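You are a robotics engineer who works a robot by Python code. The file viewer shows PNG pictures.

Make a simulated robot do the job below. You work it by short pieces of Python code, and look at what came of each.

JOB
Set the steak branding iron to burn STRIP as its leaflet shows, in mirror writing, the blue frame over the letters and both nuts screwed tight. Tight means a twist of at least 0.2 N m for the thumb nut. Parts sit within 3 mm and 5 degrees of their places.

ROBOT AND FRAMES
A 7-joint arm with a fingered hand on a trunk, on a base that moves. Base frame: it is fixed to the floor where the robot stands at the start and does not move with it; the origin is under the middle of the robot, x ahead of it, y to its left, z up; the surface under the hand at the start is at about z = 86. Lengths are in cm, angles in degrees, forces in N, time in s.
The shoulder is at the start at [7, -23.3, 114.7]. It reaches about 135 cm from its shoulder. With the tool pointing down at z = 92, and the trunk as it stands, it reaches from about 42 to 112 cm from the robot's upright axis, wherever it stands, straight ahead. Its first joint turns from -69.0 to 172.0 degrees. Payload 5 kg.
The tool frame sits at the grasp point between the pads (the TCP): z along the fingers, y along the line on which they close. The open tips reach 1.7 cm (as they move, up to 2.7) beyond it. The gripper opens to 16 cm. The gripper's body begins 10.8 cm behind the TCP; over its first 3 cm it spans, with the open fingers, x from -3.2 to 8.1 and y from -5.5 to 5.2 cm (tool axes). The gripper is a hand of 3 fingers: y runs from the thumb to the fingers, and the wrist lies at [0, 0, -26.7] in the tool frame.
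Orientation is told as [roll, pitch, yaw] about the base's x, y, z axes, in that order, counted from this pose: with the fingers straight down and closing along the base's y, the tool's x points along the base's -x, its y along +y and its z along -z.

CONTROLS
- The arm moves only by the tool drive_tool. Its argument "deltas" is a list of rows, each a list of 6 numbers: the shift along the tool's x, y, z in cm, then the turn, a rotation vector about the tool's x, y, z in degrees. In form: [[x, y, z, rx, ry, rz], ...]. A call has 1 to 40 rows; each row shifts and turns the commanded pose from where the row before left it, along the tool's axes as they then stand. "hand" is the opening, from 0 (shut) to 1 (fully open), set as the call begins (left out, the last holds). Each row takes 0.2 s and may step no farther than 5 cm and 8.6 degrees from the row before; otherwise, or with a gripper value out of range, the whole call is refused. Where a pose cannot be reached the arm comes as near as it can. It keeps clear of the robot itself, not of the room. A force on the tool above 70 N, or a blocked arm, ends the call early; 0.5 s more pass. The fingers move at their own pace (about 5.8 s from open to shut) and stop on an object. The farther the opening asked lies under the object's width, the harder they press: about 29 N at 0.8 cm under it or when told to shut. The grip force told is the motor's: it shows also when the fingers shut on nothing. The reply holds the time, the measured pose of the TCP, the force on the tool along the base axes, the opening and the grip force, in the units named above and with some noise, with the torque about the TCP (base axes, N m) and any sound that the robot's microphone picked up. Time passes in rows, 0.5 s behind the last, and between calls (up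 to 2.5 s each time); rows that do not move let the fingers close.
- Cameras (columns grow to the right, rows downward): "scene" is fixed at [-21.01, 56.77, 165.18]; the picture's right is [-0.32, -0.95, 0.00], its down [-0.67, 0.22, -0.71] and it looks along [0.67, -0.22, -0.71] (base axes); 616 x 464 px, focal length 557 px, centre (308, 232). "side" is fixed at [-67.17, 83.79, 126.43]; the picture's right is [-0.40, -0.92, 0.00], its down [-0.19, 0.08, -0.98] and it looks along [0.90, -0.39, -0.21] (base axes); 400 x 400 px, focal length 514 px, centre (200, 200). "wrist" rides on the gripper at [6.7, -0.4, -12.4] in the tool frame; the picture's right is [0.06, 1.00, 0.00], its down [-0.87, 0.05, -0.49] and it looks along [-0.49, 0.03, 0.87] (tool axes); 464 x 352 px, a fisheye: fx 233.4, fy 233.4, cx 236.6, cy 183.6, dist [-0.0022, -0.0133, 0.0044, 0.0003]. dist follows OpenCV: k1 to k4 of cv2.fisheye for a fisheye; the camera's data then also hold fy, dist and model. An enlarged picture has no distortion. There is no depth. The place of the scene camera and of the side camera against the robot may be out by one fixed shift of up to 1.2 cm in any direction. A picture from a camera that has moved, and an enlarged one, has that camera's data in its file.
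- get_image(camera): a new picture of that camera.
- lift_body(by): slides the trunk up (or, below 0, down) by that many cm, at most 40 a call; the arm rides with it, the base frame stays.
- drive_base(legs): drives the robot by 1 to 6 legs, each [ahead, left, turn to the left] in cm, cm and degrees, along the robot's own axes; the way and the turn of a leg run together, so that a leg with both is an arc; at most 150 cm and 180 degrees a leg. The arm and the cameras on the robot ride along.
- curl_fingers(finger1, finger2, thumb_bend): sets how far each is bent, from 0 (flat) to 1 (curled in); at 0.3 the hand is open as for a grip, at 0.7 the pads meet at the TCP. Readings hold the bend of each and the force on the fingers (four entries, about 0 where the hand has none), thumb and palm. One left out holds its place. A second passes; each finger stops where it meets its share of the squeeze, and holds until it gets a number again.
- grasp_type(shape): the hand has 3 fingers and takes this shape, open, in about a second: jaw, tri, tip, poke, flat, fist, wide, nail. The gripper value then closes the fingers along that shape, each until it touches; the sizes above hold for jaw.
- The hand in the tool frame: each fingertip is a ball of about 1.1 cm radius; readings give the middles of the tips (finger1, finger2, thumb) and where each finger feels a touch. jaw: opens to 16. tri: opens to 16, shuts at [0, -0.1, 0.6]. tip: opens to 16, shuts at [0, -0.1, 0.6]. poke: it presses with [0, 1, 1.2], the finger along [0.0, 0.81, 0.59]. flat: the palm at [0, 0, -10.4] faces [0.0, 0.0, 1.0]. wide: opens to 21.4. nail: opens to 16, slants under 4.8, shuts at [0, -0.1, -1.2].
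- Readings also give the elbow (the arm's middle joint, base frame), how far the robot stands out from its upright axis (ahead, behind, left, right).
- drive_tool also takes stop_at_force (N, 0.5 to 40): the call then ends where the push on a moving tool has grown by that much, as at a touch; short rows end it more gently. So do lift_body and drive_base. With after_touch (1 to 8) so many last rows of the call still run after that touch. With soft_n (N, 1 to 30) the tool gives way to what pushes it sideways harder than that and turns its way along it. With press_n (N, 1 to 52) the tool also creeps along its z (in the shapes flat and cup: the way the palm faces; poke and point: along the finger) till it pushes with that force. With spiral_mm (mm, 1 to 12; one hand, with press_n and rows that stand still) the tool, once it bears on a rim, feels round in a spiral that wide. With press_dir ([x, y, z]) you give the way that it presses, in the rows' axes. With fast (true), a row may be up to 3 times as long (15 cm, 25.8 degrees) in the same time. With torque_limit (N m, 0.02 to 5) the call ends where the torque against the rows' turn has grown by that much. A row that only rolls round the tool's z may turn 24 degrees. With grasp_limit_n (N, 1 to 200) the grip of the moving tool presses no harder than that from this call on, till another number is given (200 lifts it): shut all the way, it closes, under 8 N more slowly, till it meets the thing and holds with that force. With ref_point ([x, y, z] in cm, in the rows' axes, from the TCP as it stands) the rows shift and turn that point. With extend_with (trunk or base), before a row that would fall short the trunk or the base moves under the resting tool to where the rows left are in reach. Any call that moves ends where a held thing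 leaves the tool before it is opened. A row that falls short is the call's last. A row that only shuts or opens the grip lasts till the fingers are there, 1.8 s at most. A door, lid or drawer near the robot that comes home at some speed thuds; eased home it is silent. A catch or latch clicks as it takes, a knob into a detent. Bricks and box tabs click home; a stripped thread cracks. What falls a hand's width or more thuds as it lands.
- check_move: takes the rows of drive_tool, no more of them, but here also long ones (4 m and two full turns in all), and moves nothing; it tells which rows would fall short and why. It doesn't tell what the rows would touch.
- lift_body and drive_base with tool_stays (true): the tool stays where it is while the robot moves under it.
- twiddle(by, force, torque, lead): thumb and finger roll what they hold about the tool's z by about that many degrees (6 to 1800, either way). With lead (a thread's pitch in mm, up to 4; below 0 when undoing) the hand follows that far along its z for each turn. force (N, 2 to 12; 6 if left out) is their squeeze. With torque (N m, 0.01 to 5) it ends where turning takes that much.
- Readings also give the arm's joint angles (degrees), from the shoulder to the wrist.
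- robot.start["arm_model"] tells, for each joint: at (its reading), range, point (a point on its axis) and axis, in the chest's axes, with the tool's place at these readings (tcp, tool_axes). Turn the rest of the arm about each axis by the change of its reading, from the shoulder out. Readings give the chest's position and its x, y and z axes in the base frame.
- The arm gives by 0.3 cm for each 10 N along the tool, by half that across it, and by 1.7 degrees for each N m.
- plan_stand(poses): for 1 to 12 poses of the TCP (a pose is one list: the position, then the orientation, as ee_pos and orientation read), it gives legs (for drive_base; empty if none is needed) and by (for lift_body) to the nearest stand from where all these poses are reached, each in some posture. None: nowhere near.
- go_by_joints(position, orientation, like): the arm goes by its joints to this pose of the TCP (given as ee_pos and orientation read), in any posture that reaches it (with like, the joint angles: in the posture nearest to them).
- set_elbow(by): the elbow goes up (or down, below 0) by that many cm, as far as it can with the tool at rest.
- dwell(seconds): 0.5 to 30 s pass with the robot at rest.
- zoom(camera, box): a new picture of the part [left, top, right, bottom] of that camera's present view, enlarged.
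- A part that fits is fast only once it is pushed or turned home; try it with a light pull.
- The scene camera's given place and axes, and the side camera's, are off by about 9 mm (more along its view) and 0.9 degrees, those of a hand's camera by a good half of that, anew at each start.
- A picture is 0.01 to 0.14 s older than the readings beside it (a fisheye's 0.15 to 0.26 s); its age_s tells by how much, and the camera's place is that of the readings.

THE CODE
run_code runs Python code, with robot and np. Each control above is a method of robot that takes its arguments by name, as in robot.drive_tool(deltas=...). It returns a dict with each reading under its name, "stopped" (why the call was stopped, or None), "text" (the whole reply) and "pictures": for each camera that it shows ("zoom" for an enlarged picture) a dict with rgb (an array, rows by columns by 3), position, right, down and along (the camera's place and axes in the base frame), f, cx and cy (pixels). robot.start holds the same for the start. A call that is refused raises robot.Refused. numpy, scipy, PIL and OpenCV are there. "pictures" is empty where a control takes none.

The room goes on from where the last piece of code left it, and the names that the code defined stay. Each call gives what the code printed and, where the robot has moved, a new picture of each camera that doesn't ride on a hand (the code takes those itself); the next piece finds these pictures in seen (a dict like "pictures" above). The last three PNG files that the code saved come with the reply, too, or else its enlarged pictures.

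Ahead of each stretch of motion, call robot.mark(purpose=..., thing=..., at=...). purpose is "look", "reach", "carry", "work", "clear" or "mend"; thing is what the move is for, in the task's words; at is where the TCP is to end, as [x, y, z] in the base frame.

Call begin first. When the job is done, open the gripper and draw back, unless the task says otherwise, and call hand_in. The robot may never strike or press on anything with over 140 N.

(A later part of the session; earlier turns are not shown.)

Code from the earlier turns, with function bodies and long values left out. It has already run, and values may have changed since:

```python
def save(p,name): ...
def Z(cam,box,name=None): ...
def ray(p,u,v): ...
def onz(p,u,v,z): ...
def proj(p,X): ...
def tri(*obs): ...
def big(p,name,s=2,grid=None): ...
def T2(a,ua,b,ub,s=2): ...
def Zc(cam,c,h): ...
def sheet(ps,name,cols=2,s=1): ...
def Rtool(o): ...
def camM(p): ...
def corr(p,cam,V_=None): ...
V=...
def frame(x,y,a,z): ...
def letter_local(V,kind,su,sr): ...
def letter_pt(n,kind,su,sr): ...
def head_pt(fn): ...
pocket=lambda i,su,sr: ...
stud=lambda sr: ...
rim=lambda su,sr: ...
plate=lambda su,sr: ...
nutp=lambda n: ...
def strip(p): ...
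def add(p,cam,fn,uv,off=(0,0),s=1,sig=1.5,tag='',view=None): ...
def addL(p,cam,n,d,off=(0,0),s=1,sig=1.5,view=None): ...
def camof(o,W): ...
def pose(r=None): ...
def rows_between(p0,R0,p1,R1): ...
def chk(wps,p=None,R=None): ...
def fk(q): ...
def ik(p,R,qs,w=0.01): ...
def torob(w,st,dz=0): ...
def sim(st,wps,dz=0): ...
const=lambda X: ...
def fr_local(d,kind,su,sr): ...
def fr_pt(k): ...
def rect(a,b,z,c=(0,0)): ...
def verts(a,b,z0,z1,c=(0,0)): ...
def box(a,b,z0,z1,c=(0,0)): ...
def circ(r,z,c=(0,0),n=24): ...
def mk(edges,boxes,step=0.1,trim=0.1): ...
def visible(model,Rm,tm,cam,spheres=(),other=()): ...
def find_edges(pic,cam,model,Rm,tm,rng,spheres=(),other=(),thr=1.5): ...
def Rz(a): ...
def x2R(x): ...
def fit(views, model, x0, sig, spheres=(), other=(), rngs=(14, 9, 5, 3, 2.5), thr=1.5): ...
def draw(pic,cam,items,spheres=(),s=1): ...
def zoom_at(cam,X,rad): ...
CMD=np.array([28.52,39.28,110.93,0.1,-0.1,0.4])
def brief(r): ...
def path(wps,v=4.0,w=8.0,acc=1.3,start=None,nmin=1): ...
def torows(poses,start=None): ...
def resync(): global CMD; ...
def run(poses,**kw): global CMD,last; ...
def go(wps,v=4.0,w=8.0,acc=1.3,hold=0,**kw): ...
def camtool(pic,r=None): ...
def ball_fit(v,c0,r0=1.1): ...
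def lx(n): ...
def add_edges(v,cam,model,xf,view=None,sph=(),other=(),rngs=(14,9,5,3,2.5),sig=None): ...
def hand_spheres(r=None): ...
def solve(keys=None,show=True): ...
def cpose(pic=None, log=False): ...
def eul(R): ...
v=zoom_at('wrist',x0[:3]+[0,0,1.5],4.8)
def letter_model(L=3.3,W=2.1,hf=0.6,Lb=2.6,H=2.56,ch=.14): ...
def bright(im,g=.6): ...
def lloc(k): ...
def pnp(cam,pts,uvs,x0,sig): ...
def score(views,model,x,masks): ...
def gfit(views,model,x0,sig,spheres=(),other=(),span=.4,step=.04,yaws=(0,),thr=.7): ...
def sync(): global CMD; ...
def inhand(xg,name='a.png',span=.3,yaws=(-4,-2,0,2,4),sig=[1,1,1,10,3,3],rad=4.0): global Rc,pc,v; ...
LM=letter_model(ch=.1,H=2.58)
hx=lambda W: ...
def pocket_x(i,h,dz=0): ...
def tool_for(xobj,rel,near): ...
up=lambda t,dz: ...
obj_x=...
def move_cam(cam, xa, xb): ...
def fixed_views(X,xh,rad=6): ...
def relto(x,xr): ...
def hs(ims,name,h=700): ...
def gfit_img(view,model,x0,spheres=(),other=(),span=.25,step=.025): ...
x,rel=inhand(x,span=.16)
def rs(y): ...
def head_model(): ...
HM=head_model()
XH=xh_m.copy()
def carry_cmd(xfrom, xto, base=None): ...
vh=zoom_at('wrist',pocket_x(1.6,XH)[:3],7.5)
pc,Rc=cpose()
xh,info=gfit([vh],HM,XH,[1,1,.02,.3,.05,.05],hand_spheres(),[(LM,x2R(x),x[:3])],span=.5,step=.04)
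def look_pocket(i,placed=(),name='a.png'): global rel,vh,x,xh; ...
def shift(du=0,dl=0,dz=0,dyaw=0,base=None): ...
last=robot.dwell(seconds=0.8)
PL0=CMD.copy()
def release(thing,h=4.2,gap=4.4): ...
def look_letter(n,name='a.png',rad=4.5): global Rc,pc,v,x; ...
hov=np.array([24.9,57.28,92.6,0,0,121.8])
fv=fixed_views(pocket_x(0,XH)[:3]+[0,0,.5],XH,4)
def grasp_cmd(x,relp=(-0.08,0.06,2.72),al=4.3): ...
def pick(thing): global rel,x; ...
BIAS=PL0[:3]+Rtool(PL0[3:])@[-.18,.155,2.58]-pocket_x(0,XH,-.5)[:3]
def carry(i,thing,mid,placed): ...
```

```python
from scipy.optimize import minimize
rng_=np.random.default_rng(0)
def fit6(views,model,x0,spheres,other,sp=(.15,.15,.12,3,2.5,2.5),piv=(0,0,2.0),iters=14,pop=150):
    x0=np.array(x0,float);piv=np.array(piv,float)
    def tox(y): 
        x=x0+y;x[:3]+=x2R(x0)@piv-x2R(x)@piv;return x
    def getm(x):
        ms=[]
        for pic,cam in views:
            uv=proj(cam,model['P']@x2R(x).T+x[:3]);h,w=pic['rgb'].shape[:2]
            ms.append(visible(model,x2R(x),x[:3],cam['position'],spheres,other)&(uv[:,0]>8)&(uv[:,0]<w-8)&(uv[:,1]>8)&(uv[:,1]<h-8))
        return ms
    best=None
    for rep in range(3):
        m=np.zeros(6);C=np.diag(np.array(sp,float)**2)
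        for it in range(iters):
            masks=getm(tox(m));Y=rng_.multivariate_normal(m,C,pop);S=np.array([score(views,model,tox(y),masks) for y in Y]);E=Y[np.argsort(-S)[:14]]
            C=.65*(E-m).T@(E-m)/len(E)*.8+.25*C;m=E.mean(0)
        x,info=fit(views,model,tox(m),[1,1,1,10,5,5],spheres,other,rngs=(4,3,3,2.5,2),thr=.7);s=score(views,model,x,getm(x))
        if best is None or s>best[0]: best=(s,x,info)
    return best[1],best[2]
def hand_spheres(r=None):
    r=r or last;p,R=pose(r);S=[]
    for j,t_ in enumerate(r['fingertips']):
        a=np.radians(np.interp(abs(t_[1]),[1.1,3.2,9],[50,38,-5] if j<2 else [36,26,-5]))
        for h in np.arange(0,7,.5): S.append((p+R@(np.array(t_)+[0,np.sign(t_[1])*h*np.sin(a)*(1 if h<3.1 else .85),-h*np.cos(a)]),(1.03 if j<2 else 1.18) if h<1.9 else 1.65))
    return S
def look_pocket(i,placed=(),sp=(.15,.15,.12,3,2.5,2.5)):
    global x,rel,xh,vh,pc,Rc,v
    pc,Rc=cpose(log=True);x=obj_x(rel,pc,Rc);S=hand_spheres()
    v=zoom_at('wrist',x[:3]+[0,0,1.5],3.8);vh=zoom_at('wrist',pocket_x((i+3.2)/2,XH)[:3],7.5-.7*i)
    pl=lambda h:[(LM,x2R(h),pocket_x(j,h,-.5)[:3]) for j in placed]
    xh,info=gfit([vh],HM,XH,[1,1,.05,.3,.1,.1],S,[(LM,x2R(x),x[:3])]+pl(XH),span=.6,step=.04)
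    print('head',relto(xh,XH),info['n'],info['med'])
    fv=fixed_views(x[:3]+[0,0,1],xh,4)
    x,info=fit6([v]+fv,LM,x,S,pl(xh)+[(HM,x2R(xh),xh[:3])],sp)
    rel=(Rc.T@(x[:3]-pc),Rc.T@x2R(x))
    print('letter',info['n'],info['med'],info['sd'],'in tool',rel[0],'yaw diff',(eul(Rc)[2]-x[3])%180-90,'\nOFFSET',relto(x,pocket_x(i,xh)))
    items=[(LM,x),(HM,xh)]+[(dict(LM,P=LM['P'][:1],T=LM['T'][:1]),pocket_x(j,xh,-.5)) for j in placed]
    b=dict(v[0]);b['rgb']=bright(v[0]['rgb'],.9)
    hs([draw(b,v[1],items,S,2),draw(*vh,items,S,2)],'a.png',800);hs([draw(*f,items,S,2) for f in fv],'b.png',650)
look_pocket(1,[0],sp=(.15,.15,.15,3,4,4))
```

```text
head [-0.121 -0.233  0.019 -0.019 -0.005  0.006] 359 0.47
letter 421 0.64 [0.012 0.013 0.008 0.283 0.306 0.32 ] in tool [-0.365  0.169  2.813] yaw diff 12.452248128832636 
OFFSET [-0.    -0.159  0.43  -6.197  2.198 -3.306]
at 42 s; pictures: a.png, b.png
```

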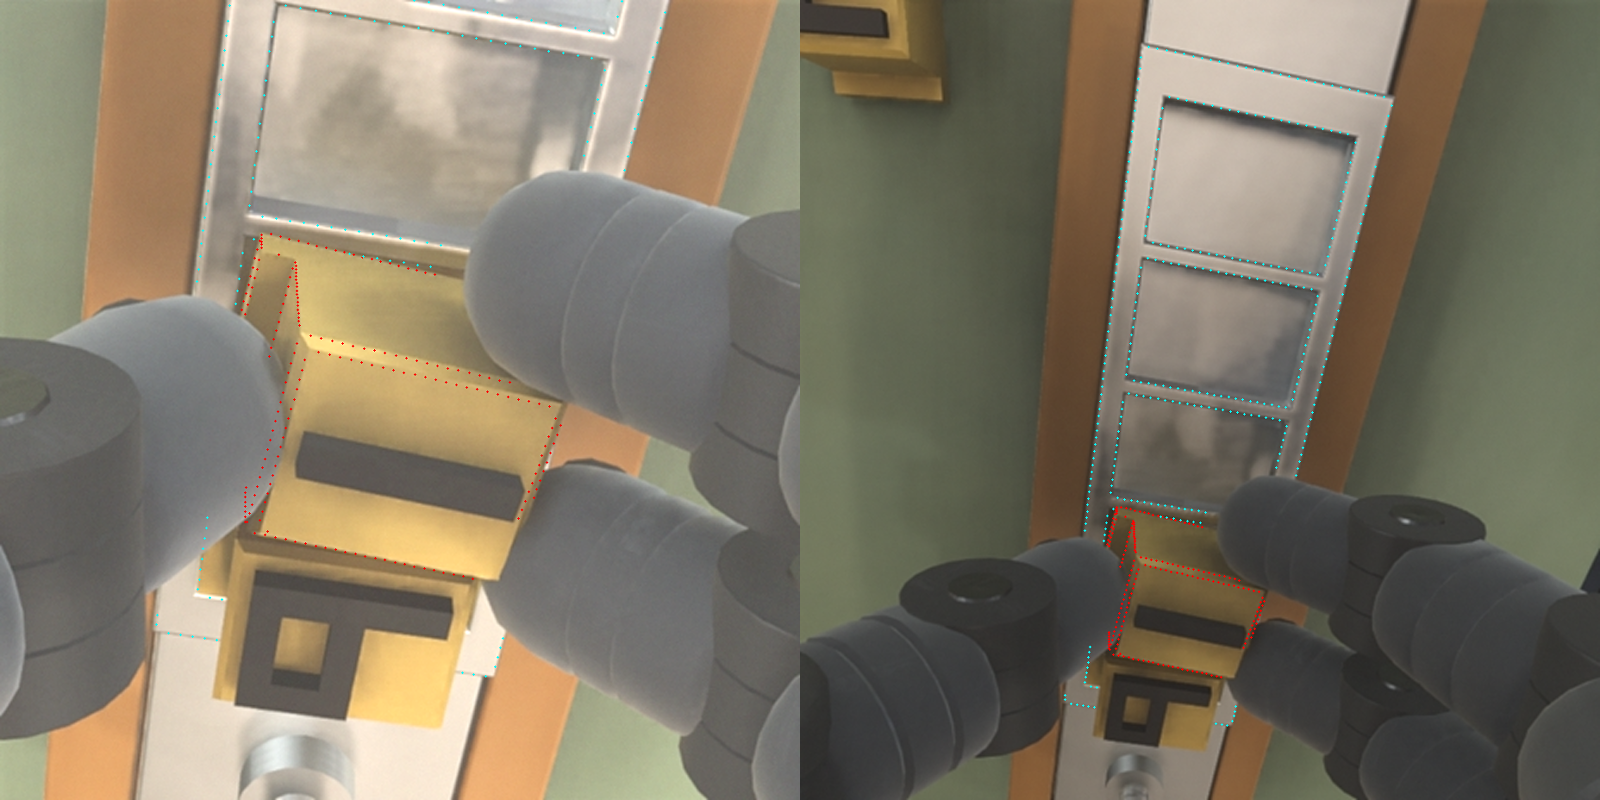

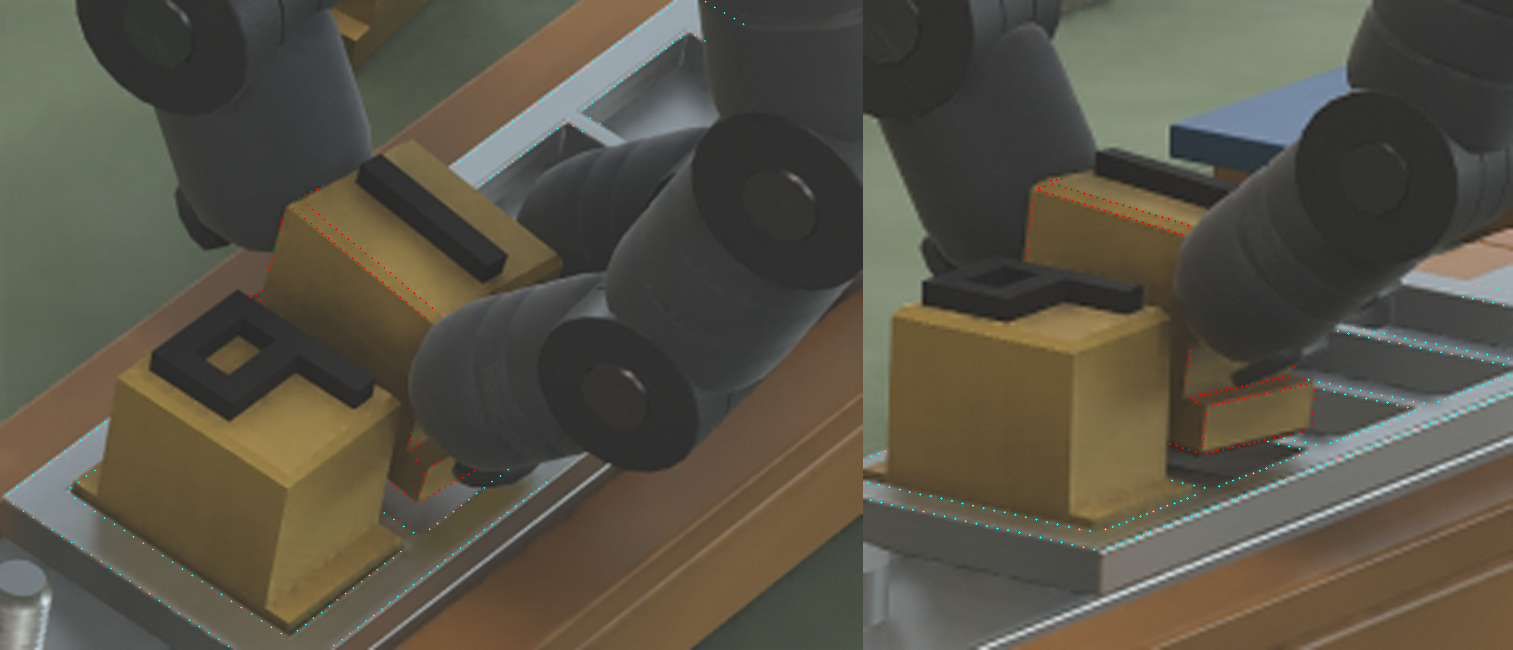

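```python
xo=pocket_x(1,xh,0.33);xo[:3]+=Rz(25)@[0,-.15,0]
t=carry_cmd(x,xo);print(t-CMD)
run([CMD+(t-CMD)*f for f in (.2,.55,.85,1,1,1,1)])
look_pocket(1,[0],sp=(.1,.1,.1,2,2,2))
```

```text
[ 0.102  0.222 -0.106  3.532  1.814  6.249]
stop: None | t 43.5 pos [46.73, 9.71, 92.47] ori [3.9, 1.9, 127.6] F [-0.8, 0.5, -1.6] T [0.02, -0.01, 0.0] gap 1.69 grip 6.9 ff [0.6, 6.2, 0.1, 0.0, 6.2, 0.0] 
  tips [[1.46, 1.68, 0.71], [-1.47, 2.09, 0.72], [0.03, -2.0, 0.59]] q [135.1, 50.7, -127.0, 133.6, -75.2, 22.0, -24.4] cmd [ 46.97   9.85  92.7    3.71   1.76 127.58]
   {'mean force': [-0.23, -0.04, -1.68], 'touch': [[0.63, 1.53, 0.56], [-1.43, 1.33, 0.59], [-0.31, -1.11, 0.46]], "joints allow a turn about the tool's z of": [190.0, -140.0]}
head [-0.092 -0.257  0.015 -0.014  0.003  0.009] 365 0.5
letter 423 0.5 [0.012 0.011 0.008 0.259 0.28  0.309] in tool [-0.362  0.168  2.828] yaw diff 12.243399806007545 
OFFSET [-0.004 -0.12   0.379  0.466 -0.217  0.029]
at 44 s; pictures: scene, side, a.png, b.png
```

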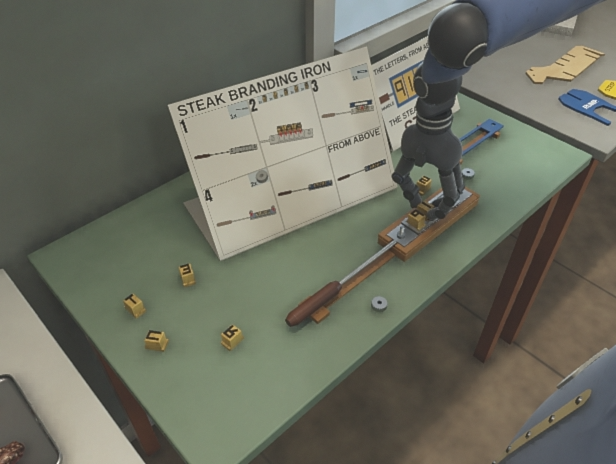

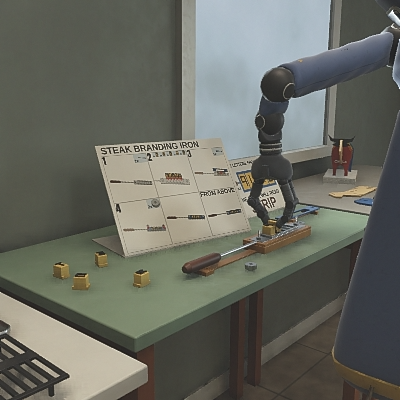

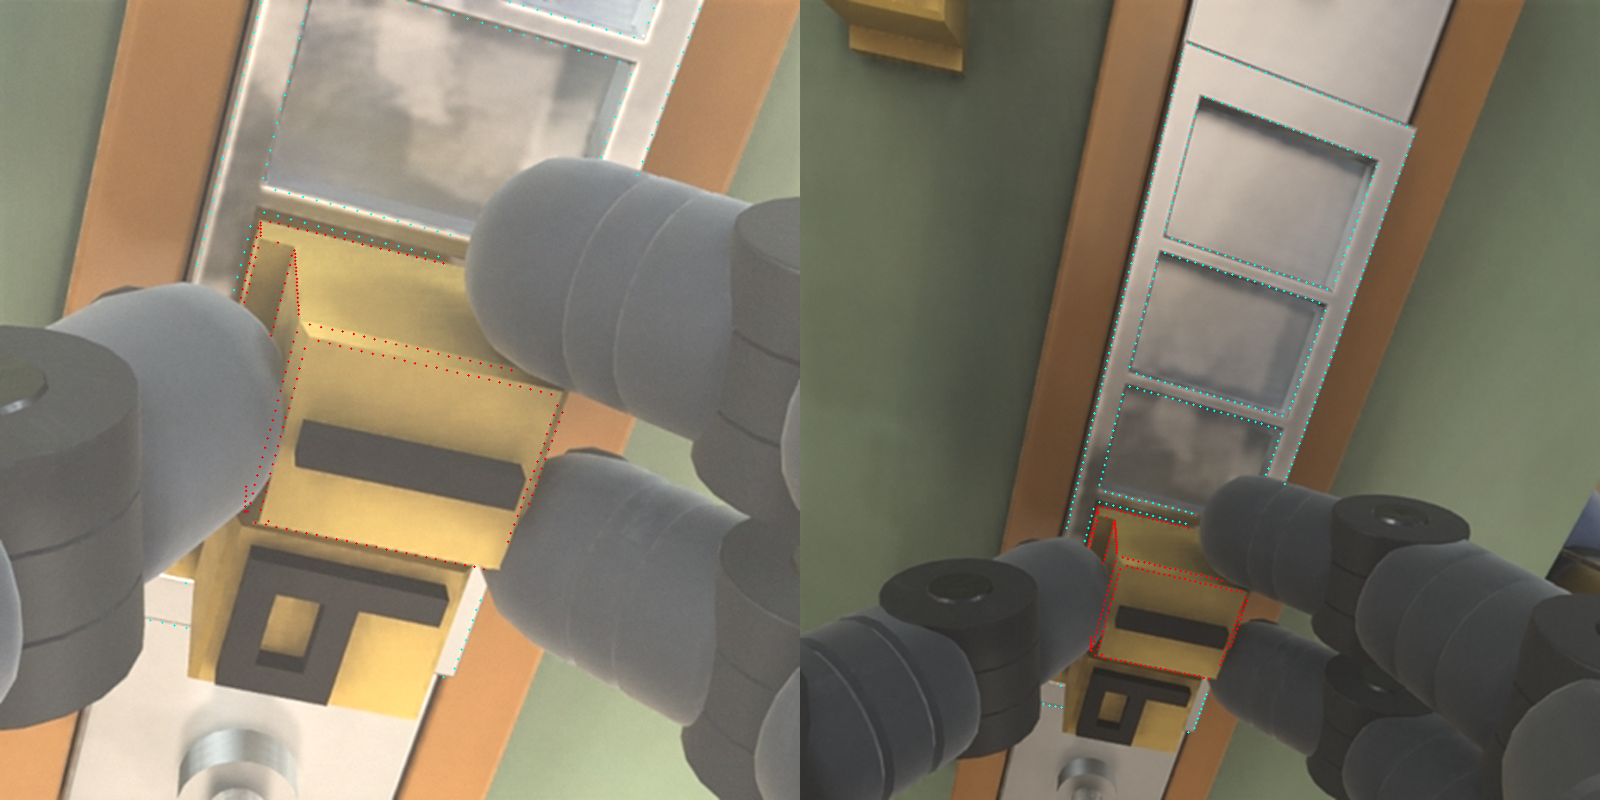

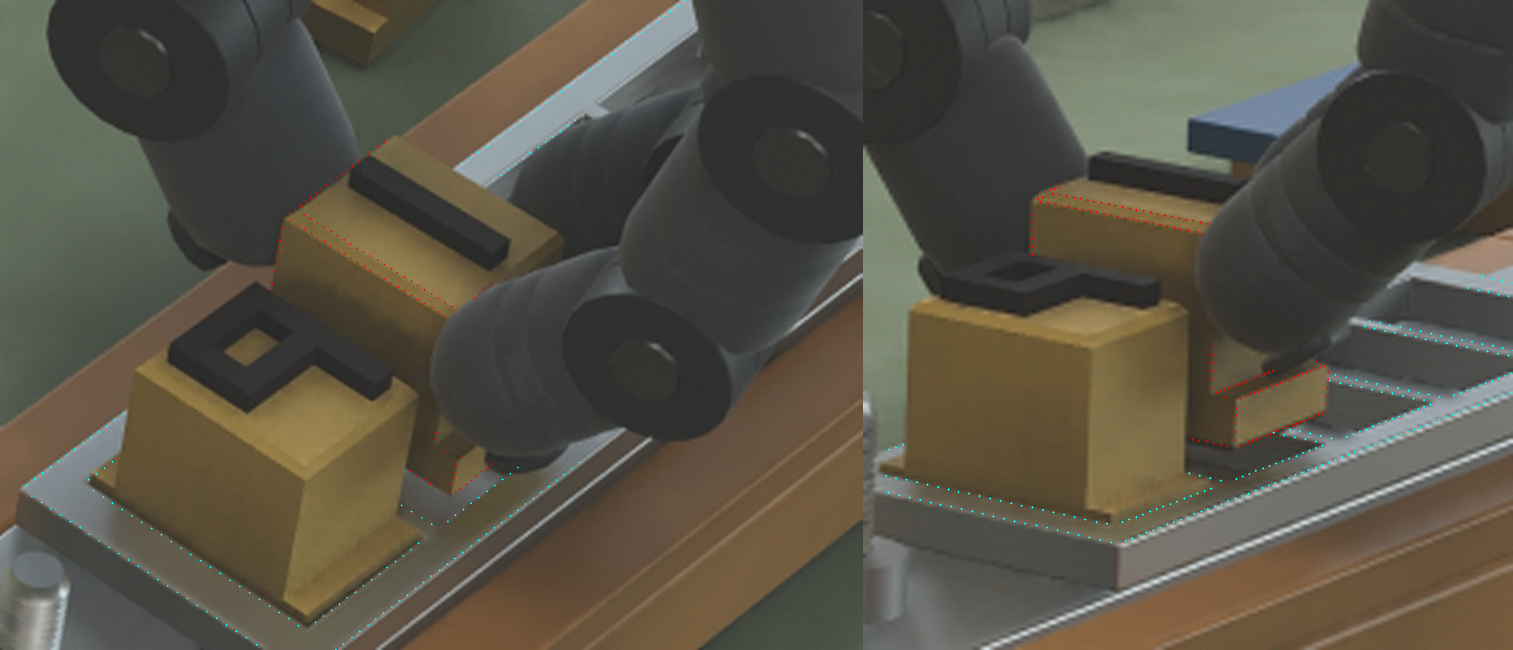

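```python
def insert(i,placed,du=None,dl=None,extra=.52):
    o=relto(x,pocket_x(i,xh))
    t=shift(-o[0] if du is None else du,-o[1]-.02 if dl is None else dl,0,-o[3]*.8);D=o[2]+extra
    run([up(t,-min(.1,o[2]/3))]+[up(t,-D*f) for f in (.25,.45,.65,.85,1,1,1,1)],stop_at_force=4)
    look_pocket(i,placed,sp=(.1,.1,.15,1.5,2,2))
insert(1,[0])
```

```text
stop: None | t 45.5 pos [46.76, 9.95, 91.77] ori [3.9, 1.8, 127.0] F [0.1, -0.1, -0.6] T [-0.01, 0.01, 0.03] gap 1.69 grip 6.9 ff [0.7, 6.2, 0.0, 0.0, 6.2, 0.0] 
  tips [[1.46, 1.68, 0.71], [-1.47, 2.09, 0.72], [0.03, -2.0, 0.59]] q [134.2, 50.8, -127.1, 133.6, -74.9, 21.1, -23.8] cmd [ 46.94   9.94  91.8    3.71   1.76 127.21]
   {'mean force': [0.02, 0.38, -1.5], 'touch': [[0.6, 1.55, 0.58], [-1.38, 1.28, 0.63], [-0.2, -1.07, 0.51]], "joints allow a turn about the tool's z of": [190.0, -140.0]}
head [-0.213 -0.205  0.052 -0.044 -0.007  0.012] 346 0.55
letter 305 0.33 [0.021 0.026 0.009 0.326 0.524 0.443] in tool [-0.409  0.191  2.847] yaw diff 11.849462711269567 
OFFSET [ 0.015  0.031 -0.421  0.298  0.904  0.276]
at 46 s; pictures: scene, side, a.png, b.png
```

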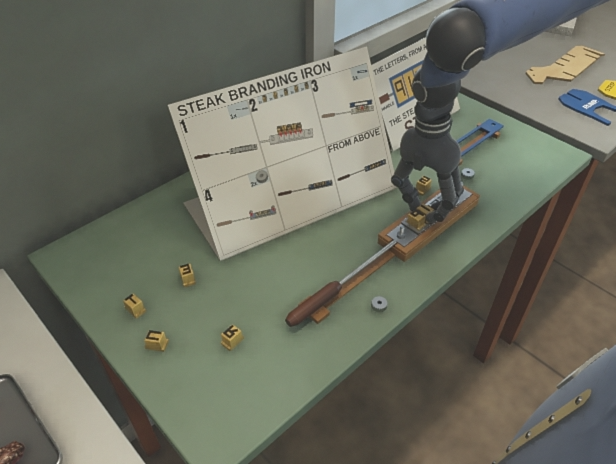

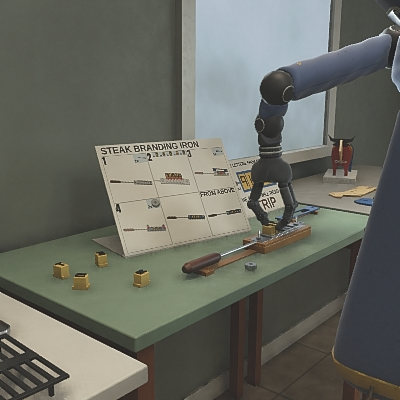

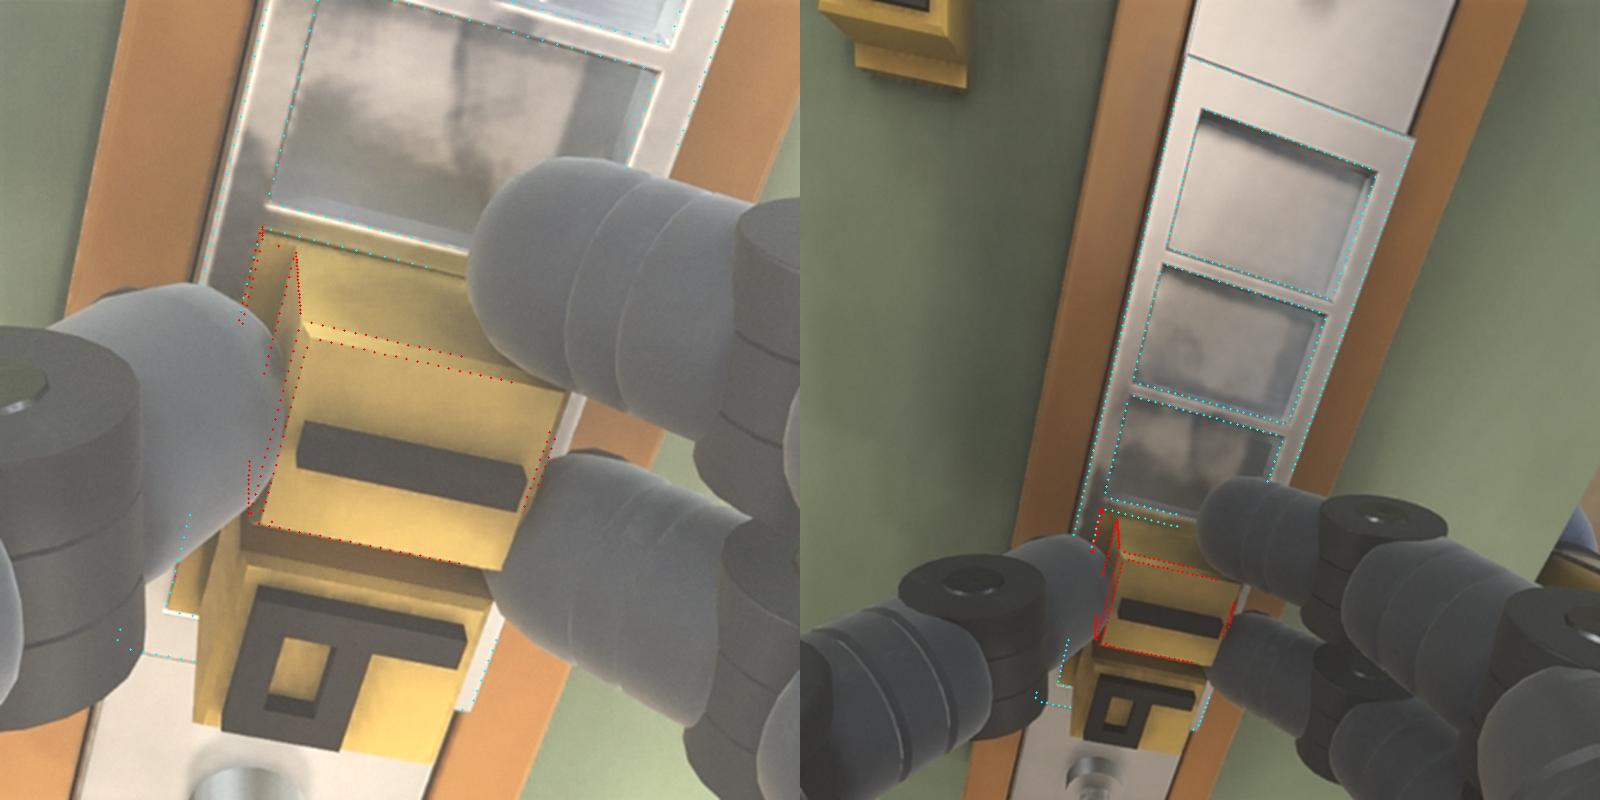

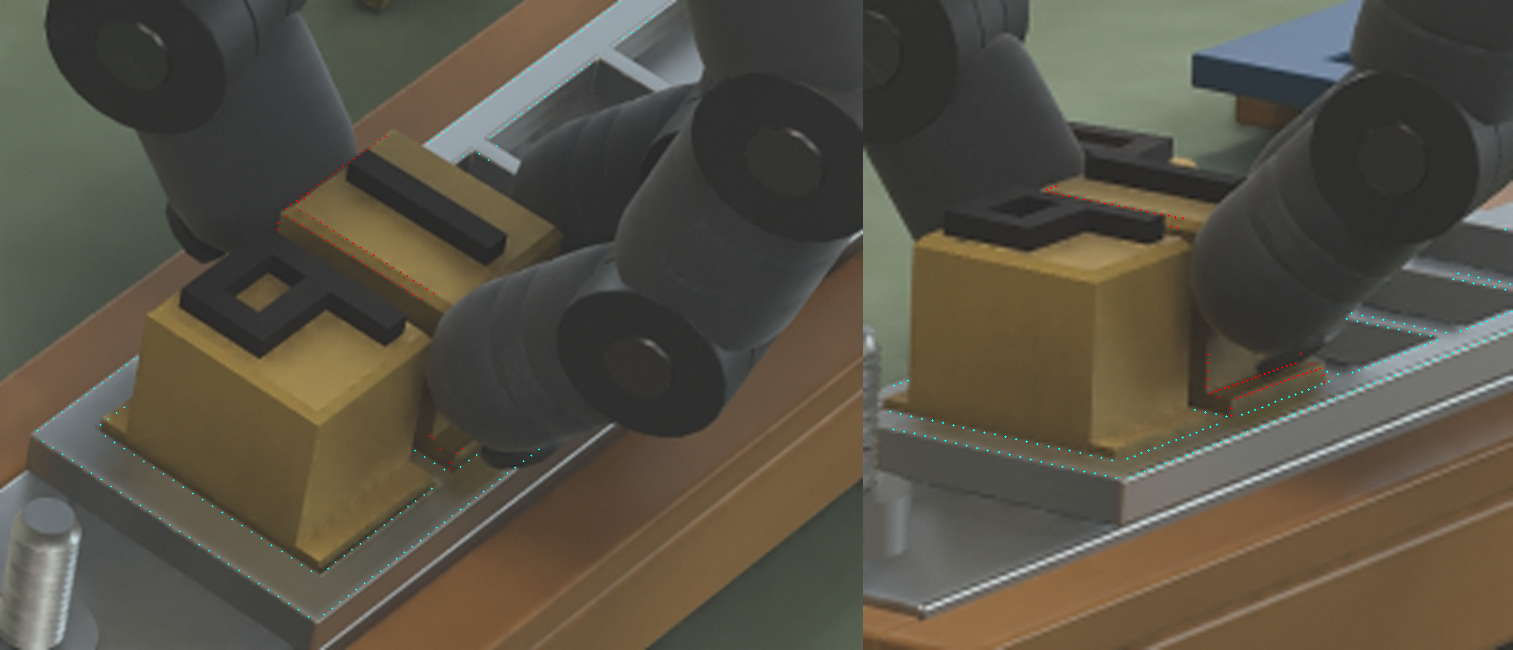

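```python
def release(thing,dz=-.1,gap=4.4):
    robot.mark(purpose='clear',thing=thing,at=[float(a) for a in up(CMD,dz)[:3]])
    run([up(CMD,dz)]*2,hand=gap/16)
B1=CMD[:3]+Rtool(CMD[3:])@rel[0]-pocket_x(1,XH,-.42)[:3];print(B1,BIAS)
release('letter I')
robot.mark(purpose='reach',thing='letter R',at=[32.2,52.0,88.8])
hov=np.array([32.16,52.03,92.6,0,0,214.7])
go([up(CMD,3.2),up(CMD,4.8)+[-2.2,6,0,-2,-1,10],hov+[1.6,-4.5,2.3,0,0,-6],hov],acc=1.0,hold=3)
look_letter('R')
fv=fixed_views(pocket_x(.5,XH)[:3]+[0,0,.5],XH,4);hs([f[0]['rgb'] for f in fv],'b.png',500)
```

```text
[ 0.186 -0.054 -0.019] [ 0.288 -0.133 -0.087]
stop: None | t 46.4 pos [46.74, 9.9, 91.66] ori [3.9, 1.8, 127.0] F [0.3, -0.8, -1.4] T [0.01, 0.02, -0.01] gap 2.99 grip 0.0 ff [0.0, 0.0, 0.0, 0.0, 0.1, 0.0] 
  tips [[1.53, 2.54, 0.74], [-1.41, 2.81, 0.65], [0.06, -2.7, 0.53]] q [134.0, 50.8, -127.1, 133.6, -74.8, 21.0, -23.7] cmd [ 46.94   9.94  91.7    3.71   1.76 127.21]
   {"joints allow a turn about the tool's z of": [190.0, -140.0]}
stop: None | t 50.7 pos [32.15, 51.98, 92.58] ori [0.2, -0.1, -145.4] F [0.3, -0.1, 0.5] T [0.0, 0.01, 0.02] gap 4.32 grip 0.1 ff [0.0, 0.0, 0.0, 0.0, 0.0, 0.0] 
  tips [[1.52, 3.31, 0.71], [-1.46, 3.26, 0.71], [0.05, -3.47, 0.55]] q [125.7, 5.7, -113.6, 112.2, -58.8, 25.6, -81.1] cmd [ 32.16  52.03  92.6    0.     0.   214.7 ]
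   {'mean force': [0.12, 0.25, 0.44], "joints allow a turn about the tool's z of": [250.0, -100.0]}
R [ 32.029  52.17   86.127 121.33   -0.041   0.088] map diff [-0.128  0.137 -0.053 -0.566 -0.041  0.088] 268 0.55 in tool [ 0.034 -0.058  6.201] tool [32.022 52.119 92.328] [   0.187    0.008 -145.438]
at 51 s; pictures: scene, side, a.png, b.png
```

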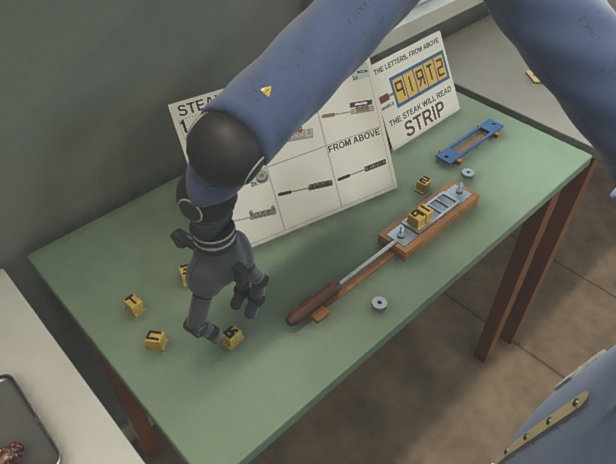

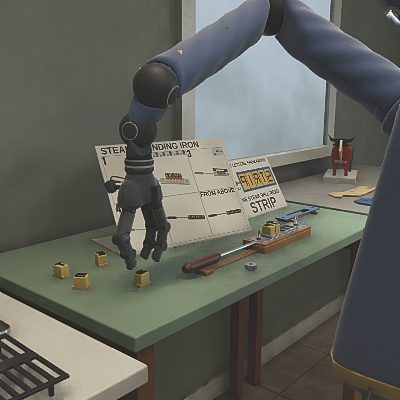

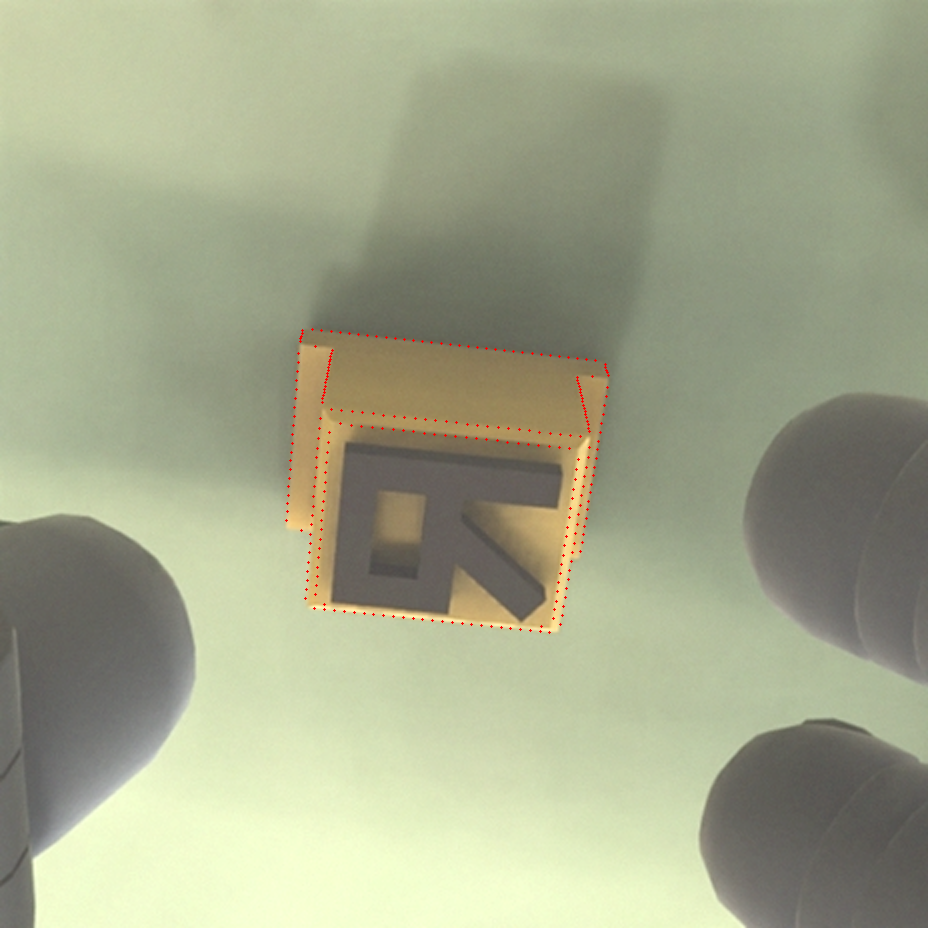

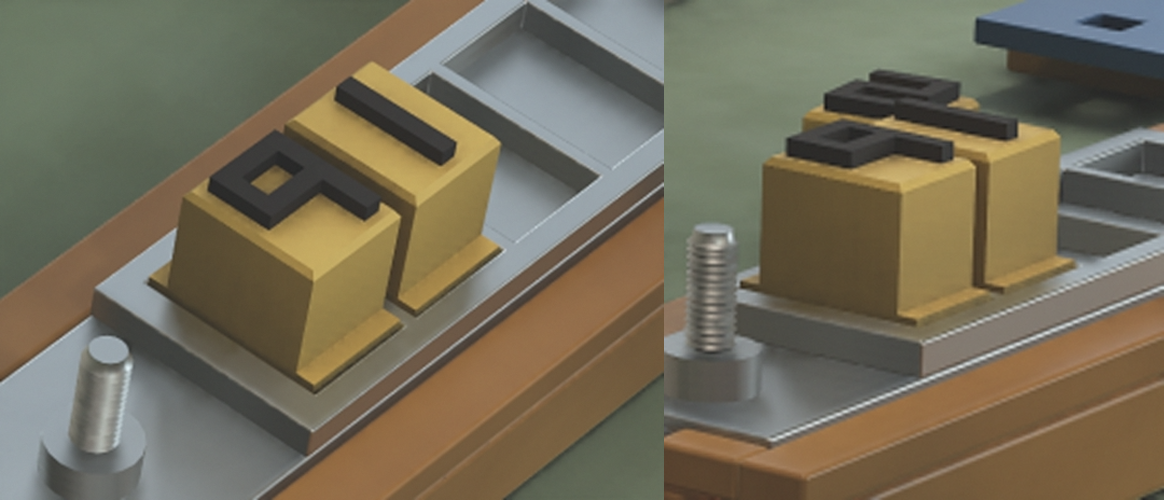

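```python
def pick(thing,relp=(0.0,0.06,2.66),al=3.2):
    global x,rel
    t=grasp_cmd(x,relp,al);robot.mark(purpose='reach',thing=thing,at=[float(a) for a in t[:3]])
    go([up(t,2.4),t],v=1.3,acc=.7)
    if last['stopped']: return
    run([CMD]*7,hand=0,grasp_limit_n=7)
    x,rel=inhand(x,span=.4)
pick('letter R')
```

```text
stop: None | t 52.0 pos [32.03, 52.13, 88.98] ori [-0.1, 0.2, -145.3] F [-0.4, 0.1, -0.3] T [-0.01, 0.02, 0.01] gap 4.32 grip 0.1 ff [0.0, 0.0, 0.1, 0.1, 0.0, 0.0] 
  tips [[1.52, 3.31, 0.71], [-1.46, 3.26, 0.71], [0.05, -3.47, 0.55]] q [123.1, 5.2, -114.8, 112.6, -58.0, 22.2, -80.6] cmd [ 32.13  52.13  89.06  -0.19  -0.01 214.67]
   {"joints allow a turn about the tool's z of": [250.0, -100.0]}
stop: None | t 54.6 pos [32.02, 52.16, 88.98] ori [-0.1, 0.2, -145.3] F [-0.9, 0.6, -0.2] T [-0.01, 0.0, 0.0] gap 2.17 grip 7.4 ff [2.2, 3.7, 0.0, 0.1, 5.6, 0.0] 
  tips [[1.56, 2.02, 0.59], [-1.44, 2.03, 0.63], [0.05, -2.31, 0.53]] q [123.1, 5.2, -114.7, 112.6, -57.9, 22.1, -80.6] cmd [ 32.13  52.13  89.06  -0.19  -0.01 214.67]
   {'mean force': [-0.11, 0.08, 0.11], 'touch': [[0.9, 1.45, 0.53], [-1.24, 1.18, 0.57], [-0.07, -1.36, 0.52]], "joints allow a turn about the tool's z of": [250.0, -100.0]}
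tool [32.067 52.041 89.018] [  -0.107    0.143 -145.291] 
letter [ 31.98   51.892  86.111 119.631  -0.338   1.083] 191 0.12 [0.025 0.019 0.05  0.466 0.463 0.374] in tool [-0.164  0.078  2.906] yaw diff 5.078305672591341
at 55 s; pictures: scene, side, a.png
```

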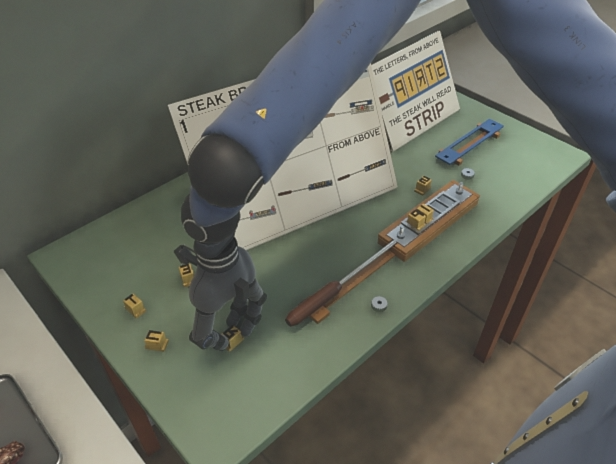

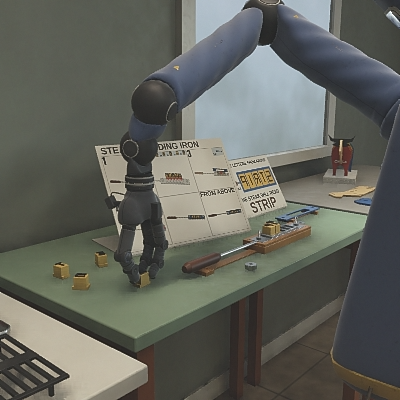

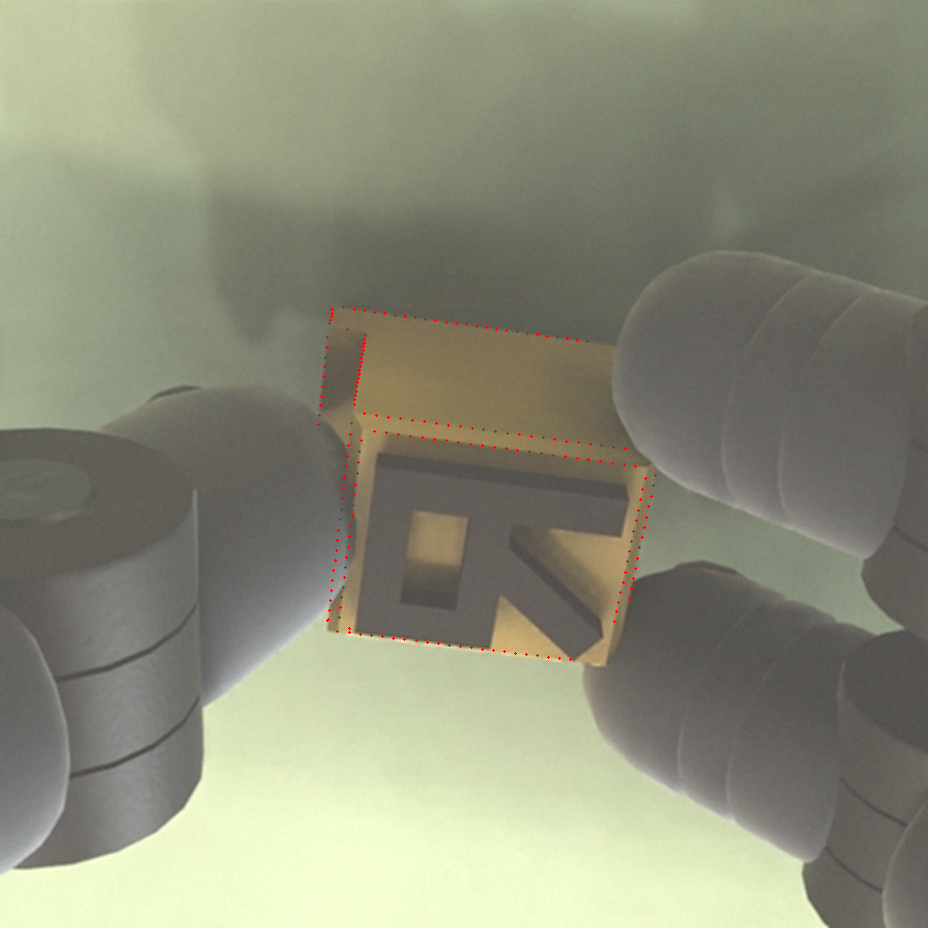

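```python
BIAS=np.array([.22,-.09,0.0])
carry(2,'letter R',[[34,45,96,0,0,200],[41.5,21,97.3,0,0,140]],[0,1])
```

```text
flip 0
23 every row is in reach
stop: None | t 59.7 pos [47.73, 7.33, 93.19] ori [0.3, 1.1, 120.1] F [0.6, 0.1, -1.7] T [0.03, -0.02, -0.01] gap 2.0 grip 7.0 ff [2.2, 3.6, 0.1, 0.1, 5.5, 0.1] 
  tips [[1.49, 2.09, 0.75], [-1.47, 2.05, 0.75], [0.06, -2.24, 0.36]] q [139.3, 54.8, -130.4, 135.3, -74.4, 19.6, -19.5] cmd [ 47.74   7.45  93.01   0.23   1.23 120.02]
   {'mean force': [0.2, 0.33, -1.58], 'touch': [[0.9, 1.5, 0.56], [-1.24, 1.37, 0.65], [-0.07, -1.16, 0.48]], "joints allow a turn about the tool's z of": [190.0, -150.0]}
head [-0.053 -0.286  0.043 -0.041 -0.004  0.005] 346 0.42
letter 387 0.42 [0.012 0.011 0.007 0.288 0.239 0.296] in tool [-0.184  0.075  2.933] yaw diff 5.190520732758671 
OFFSET [ 0.127 -0.165  0.804 -0.01   0.417 -0.256]
at 60 s; pictures: scene, side, a.png, b.png
```

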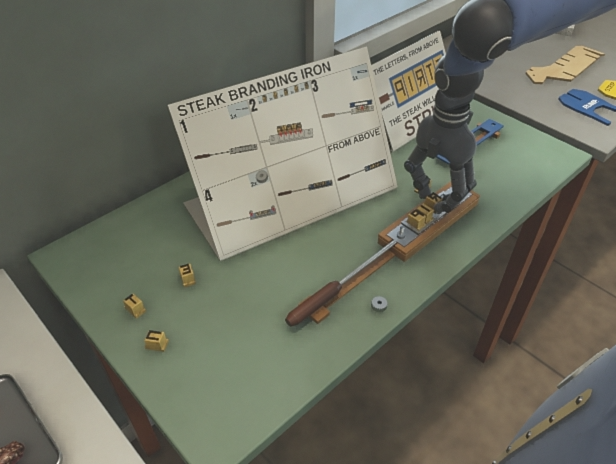

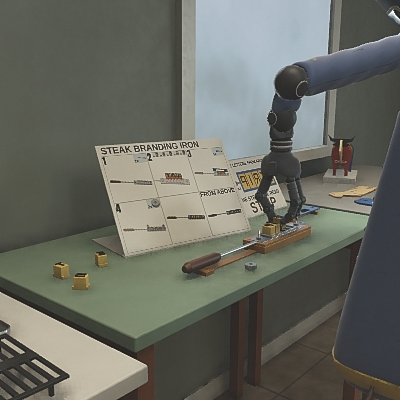

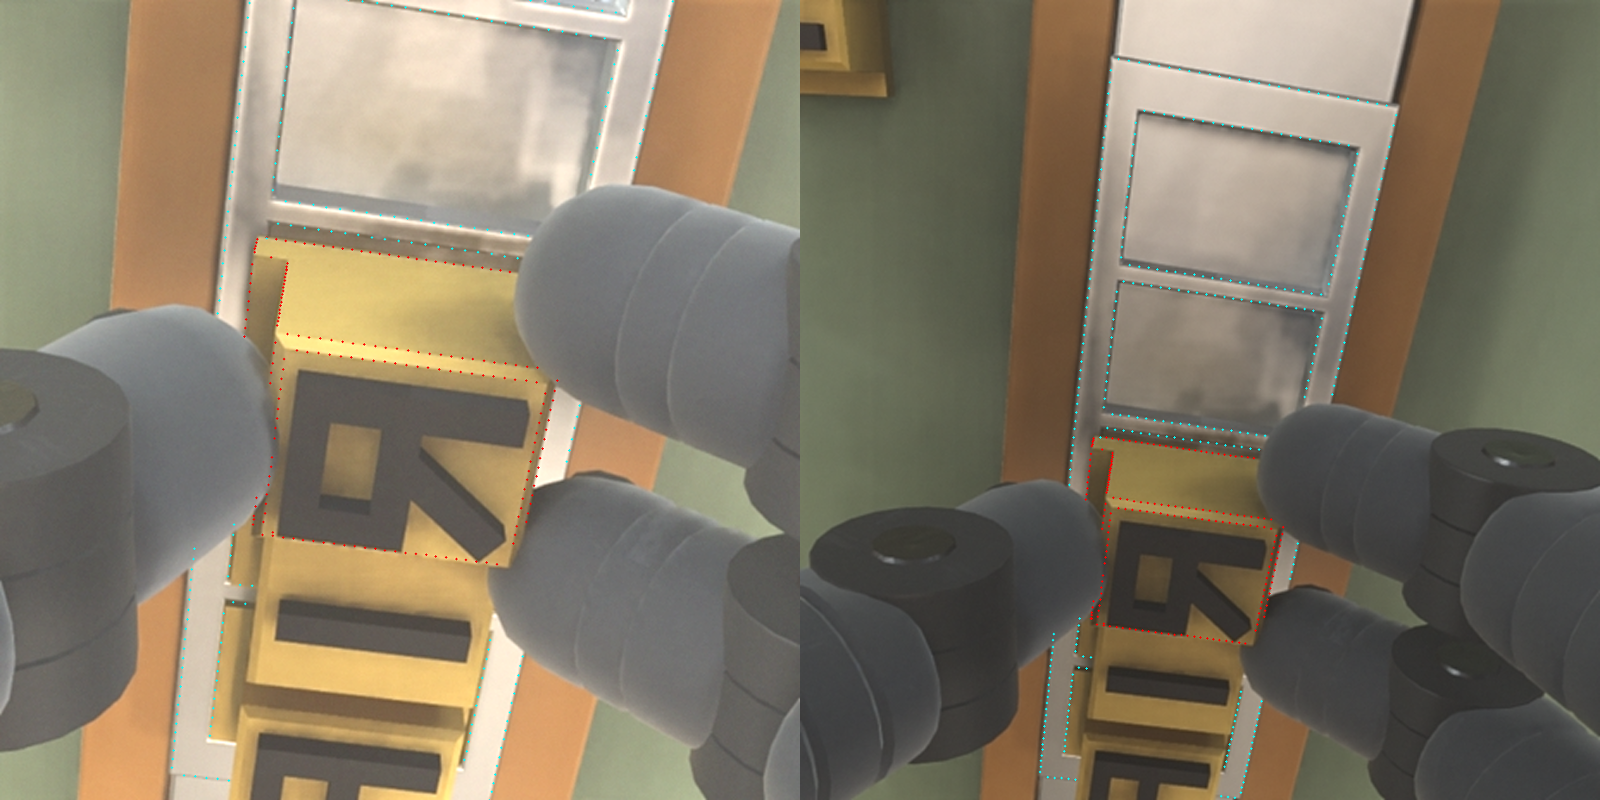

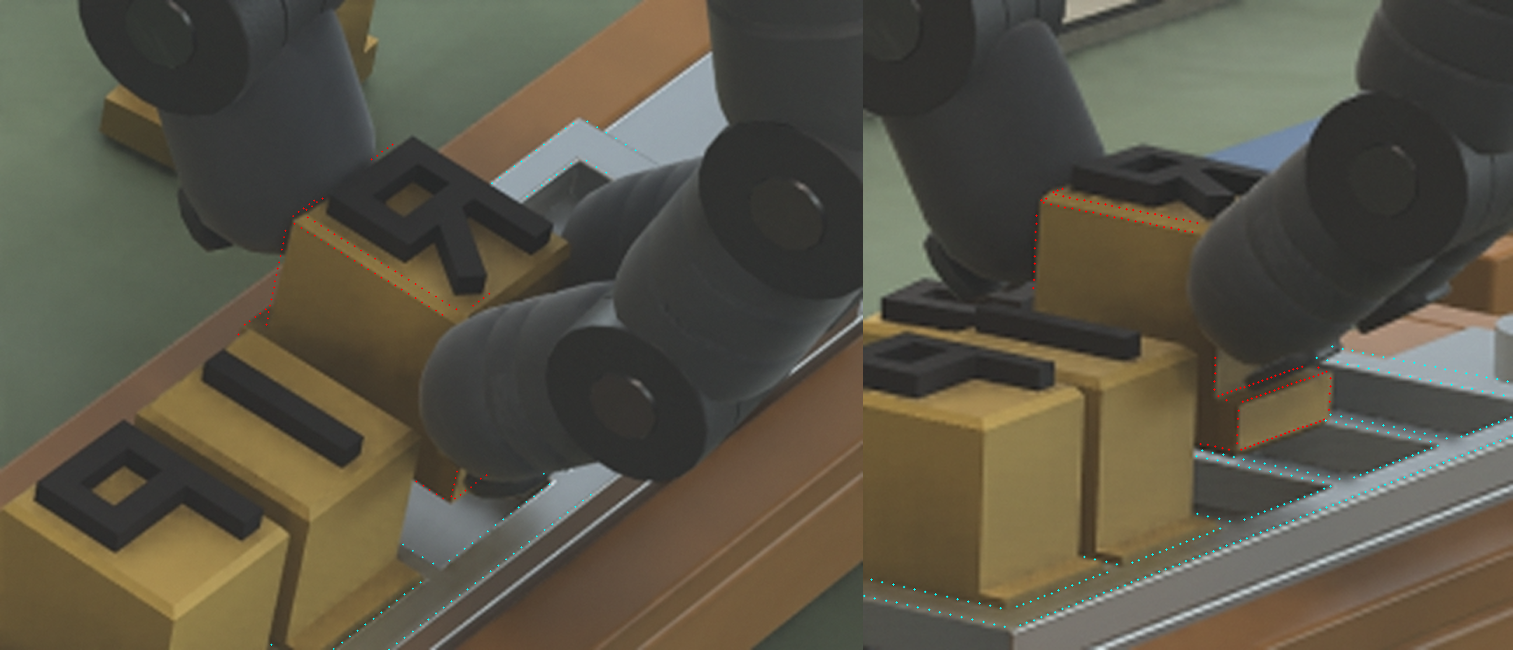

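```python
insert(2,[0,1],du=-.13,dl=.12,extra=.56)
```

```text
stop: stopped in row 9: the force on the tool changed by as much as was asked; the commanded pose now lies on the row's line, as far along as the tool got | t 61.9 pos [47.41, 7.39, 91.75] ori [0.3, 1.1, 120.1] F [-0.4, -0.2, -0.8] T [-0.02, 0.03, -0.03] gap 1.91 grip 7.1 ff [2.3, 4.1, 0.0, 0.0, 6.0, 0.0] 
  tips [[1.5, 1.97, 0.7], [-1.47, 2.05, 0.75], [0.02, -2.16, 0.42]] q [137.9, 54.9, -130.5, 135.7, -73.8, 18.1, -19.0] cmd [ 47.41   7.39  91.75   0.3    1.1  120.1 ]
   {'mean force': [1.93, 0.3, 2.56], 'touch': [[0.77, 1.48, 0.74], [-1.26, 1.29, 0.62], [-0.08, -1.11, 0.55]], "joints allow a turn about the tool's z of": [190.0, -150.0], 'stopped in row 9': "the force on the tool changed by as much as was asked; the commanded pose now lies on the row's line, as far along as the tool got"}
head [-0.171 -0.12   0.025 -0.145 -0.01   0.002] 333 0.28
letter 282 0.35 [0.02  0.03  0.009 0.328 0.565 0.44 ] in tool [-0.229  0.094  2.857] yaw diff 5.453075660179252 
OFFSET [-0.027  0.043 -0.505 -0.11   1.754 -1.137]
at 62 s; pictures: scene, side, a.png, b.png
```

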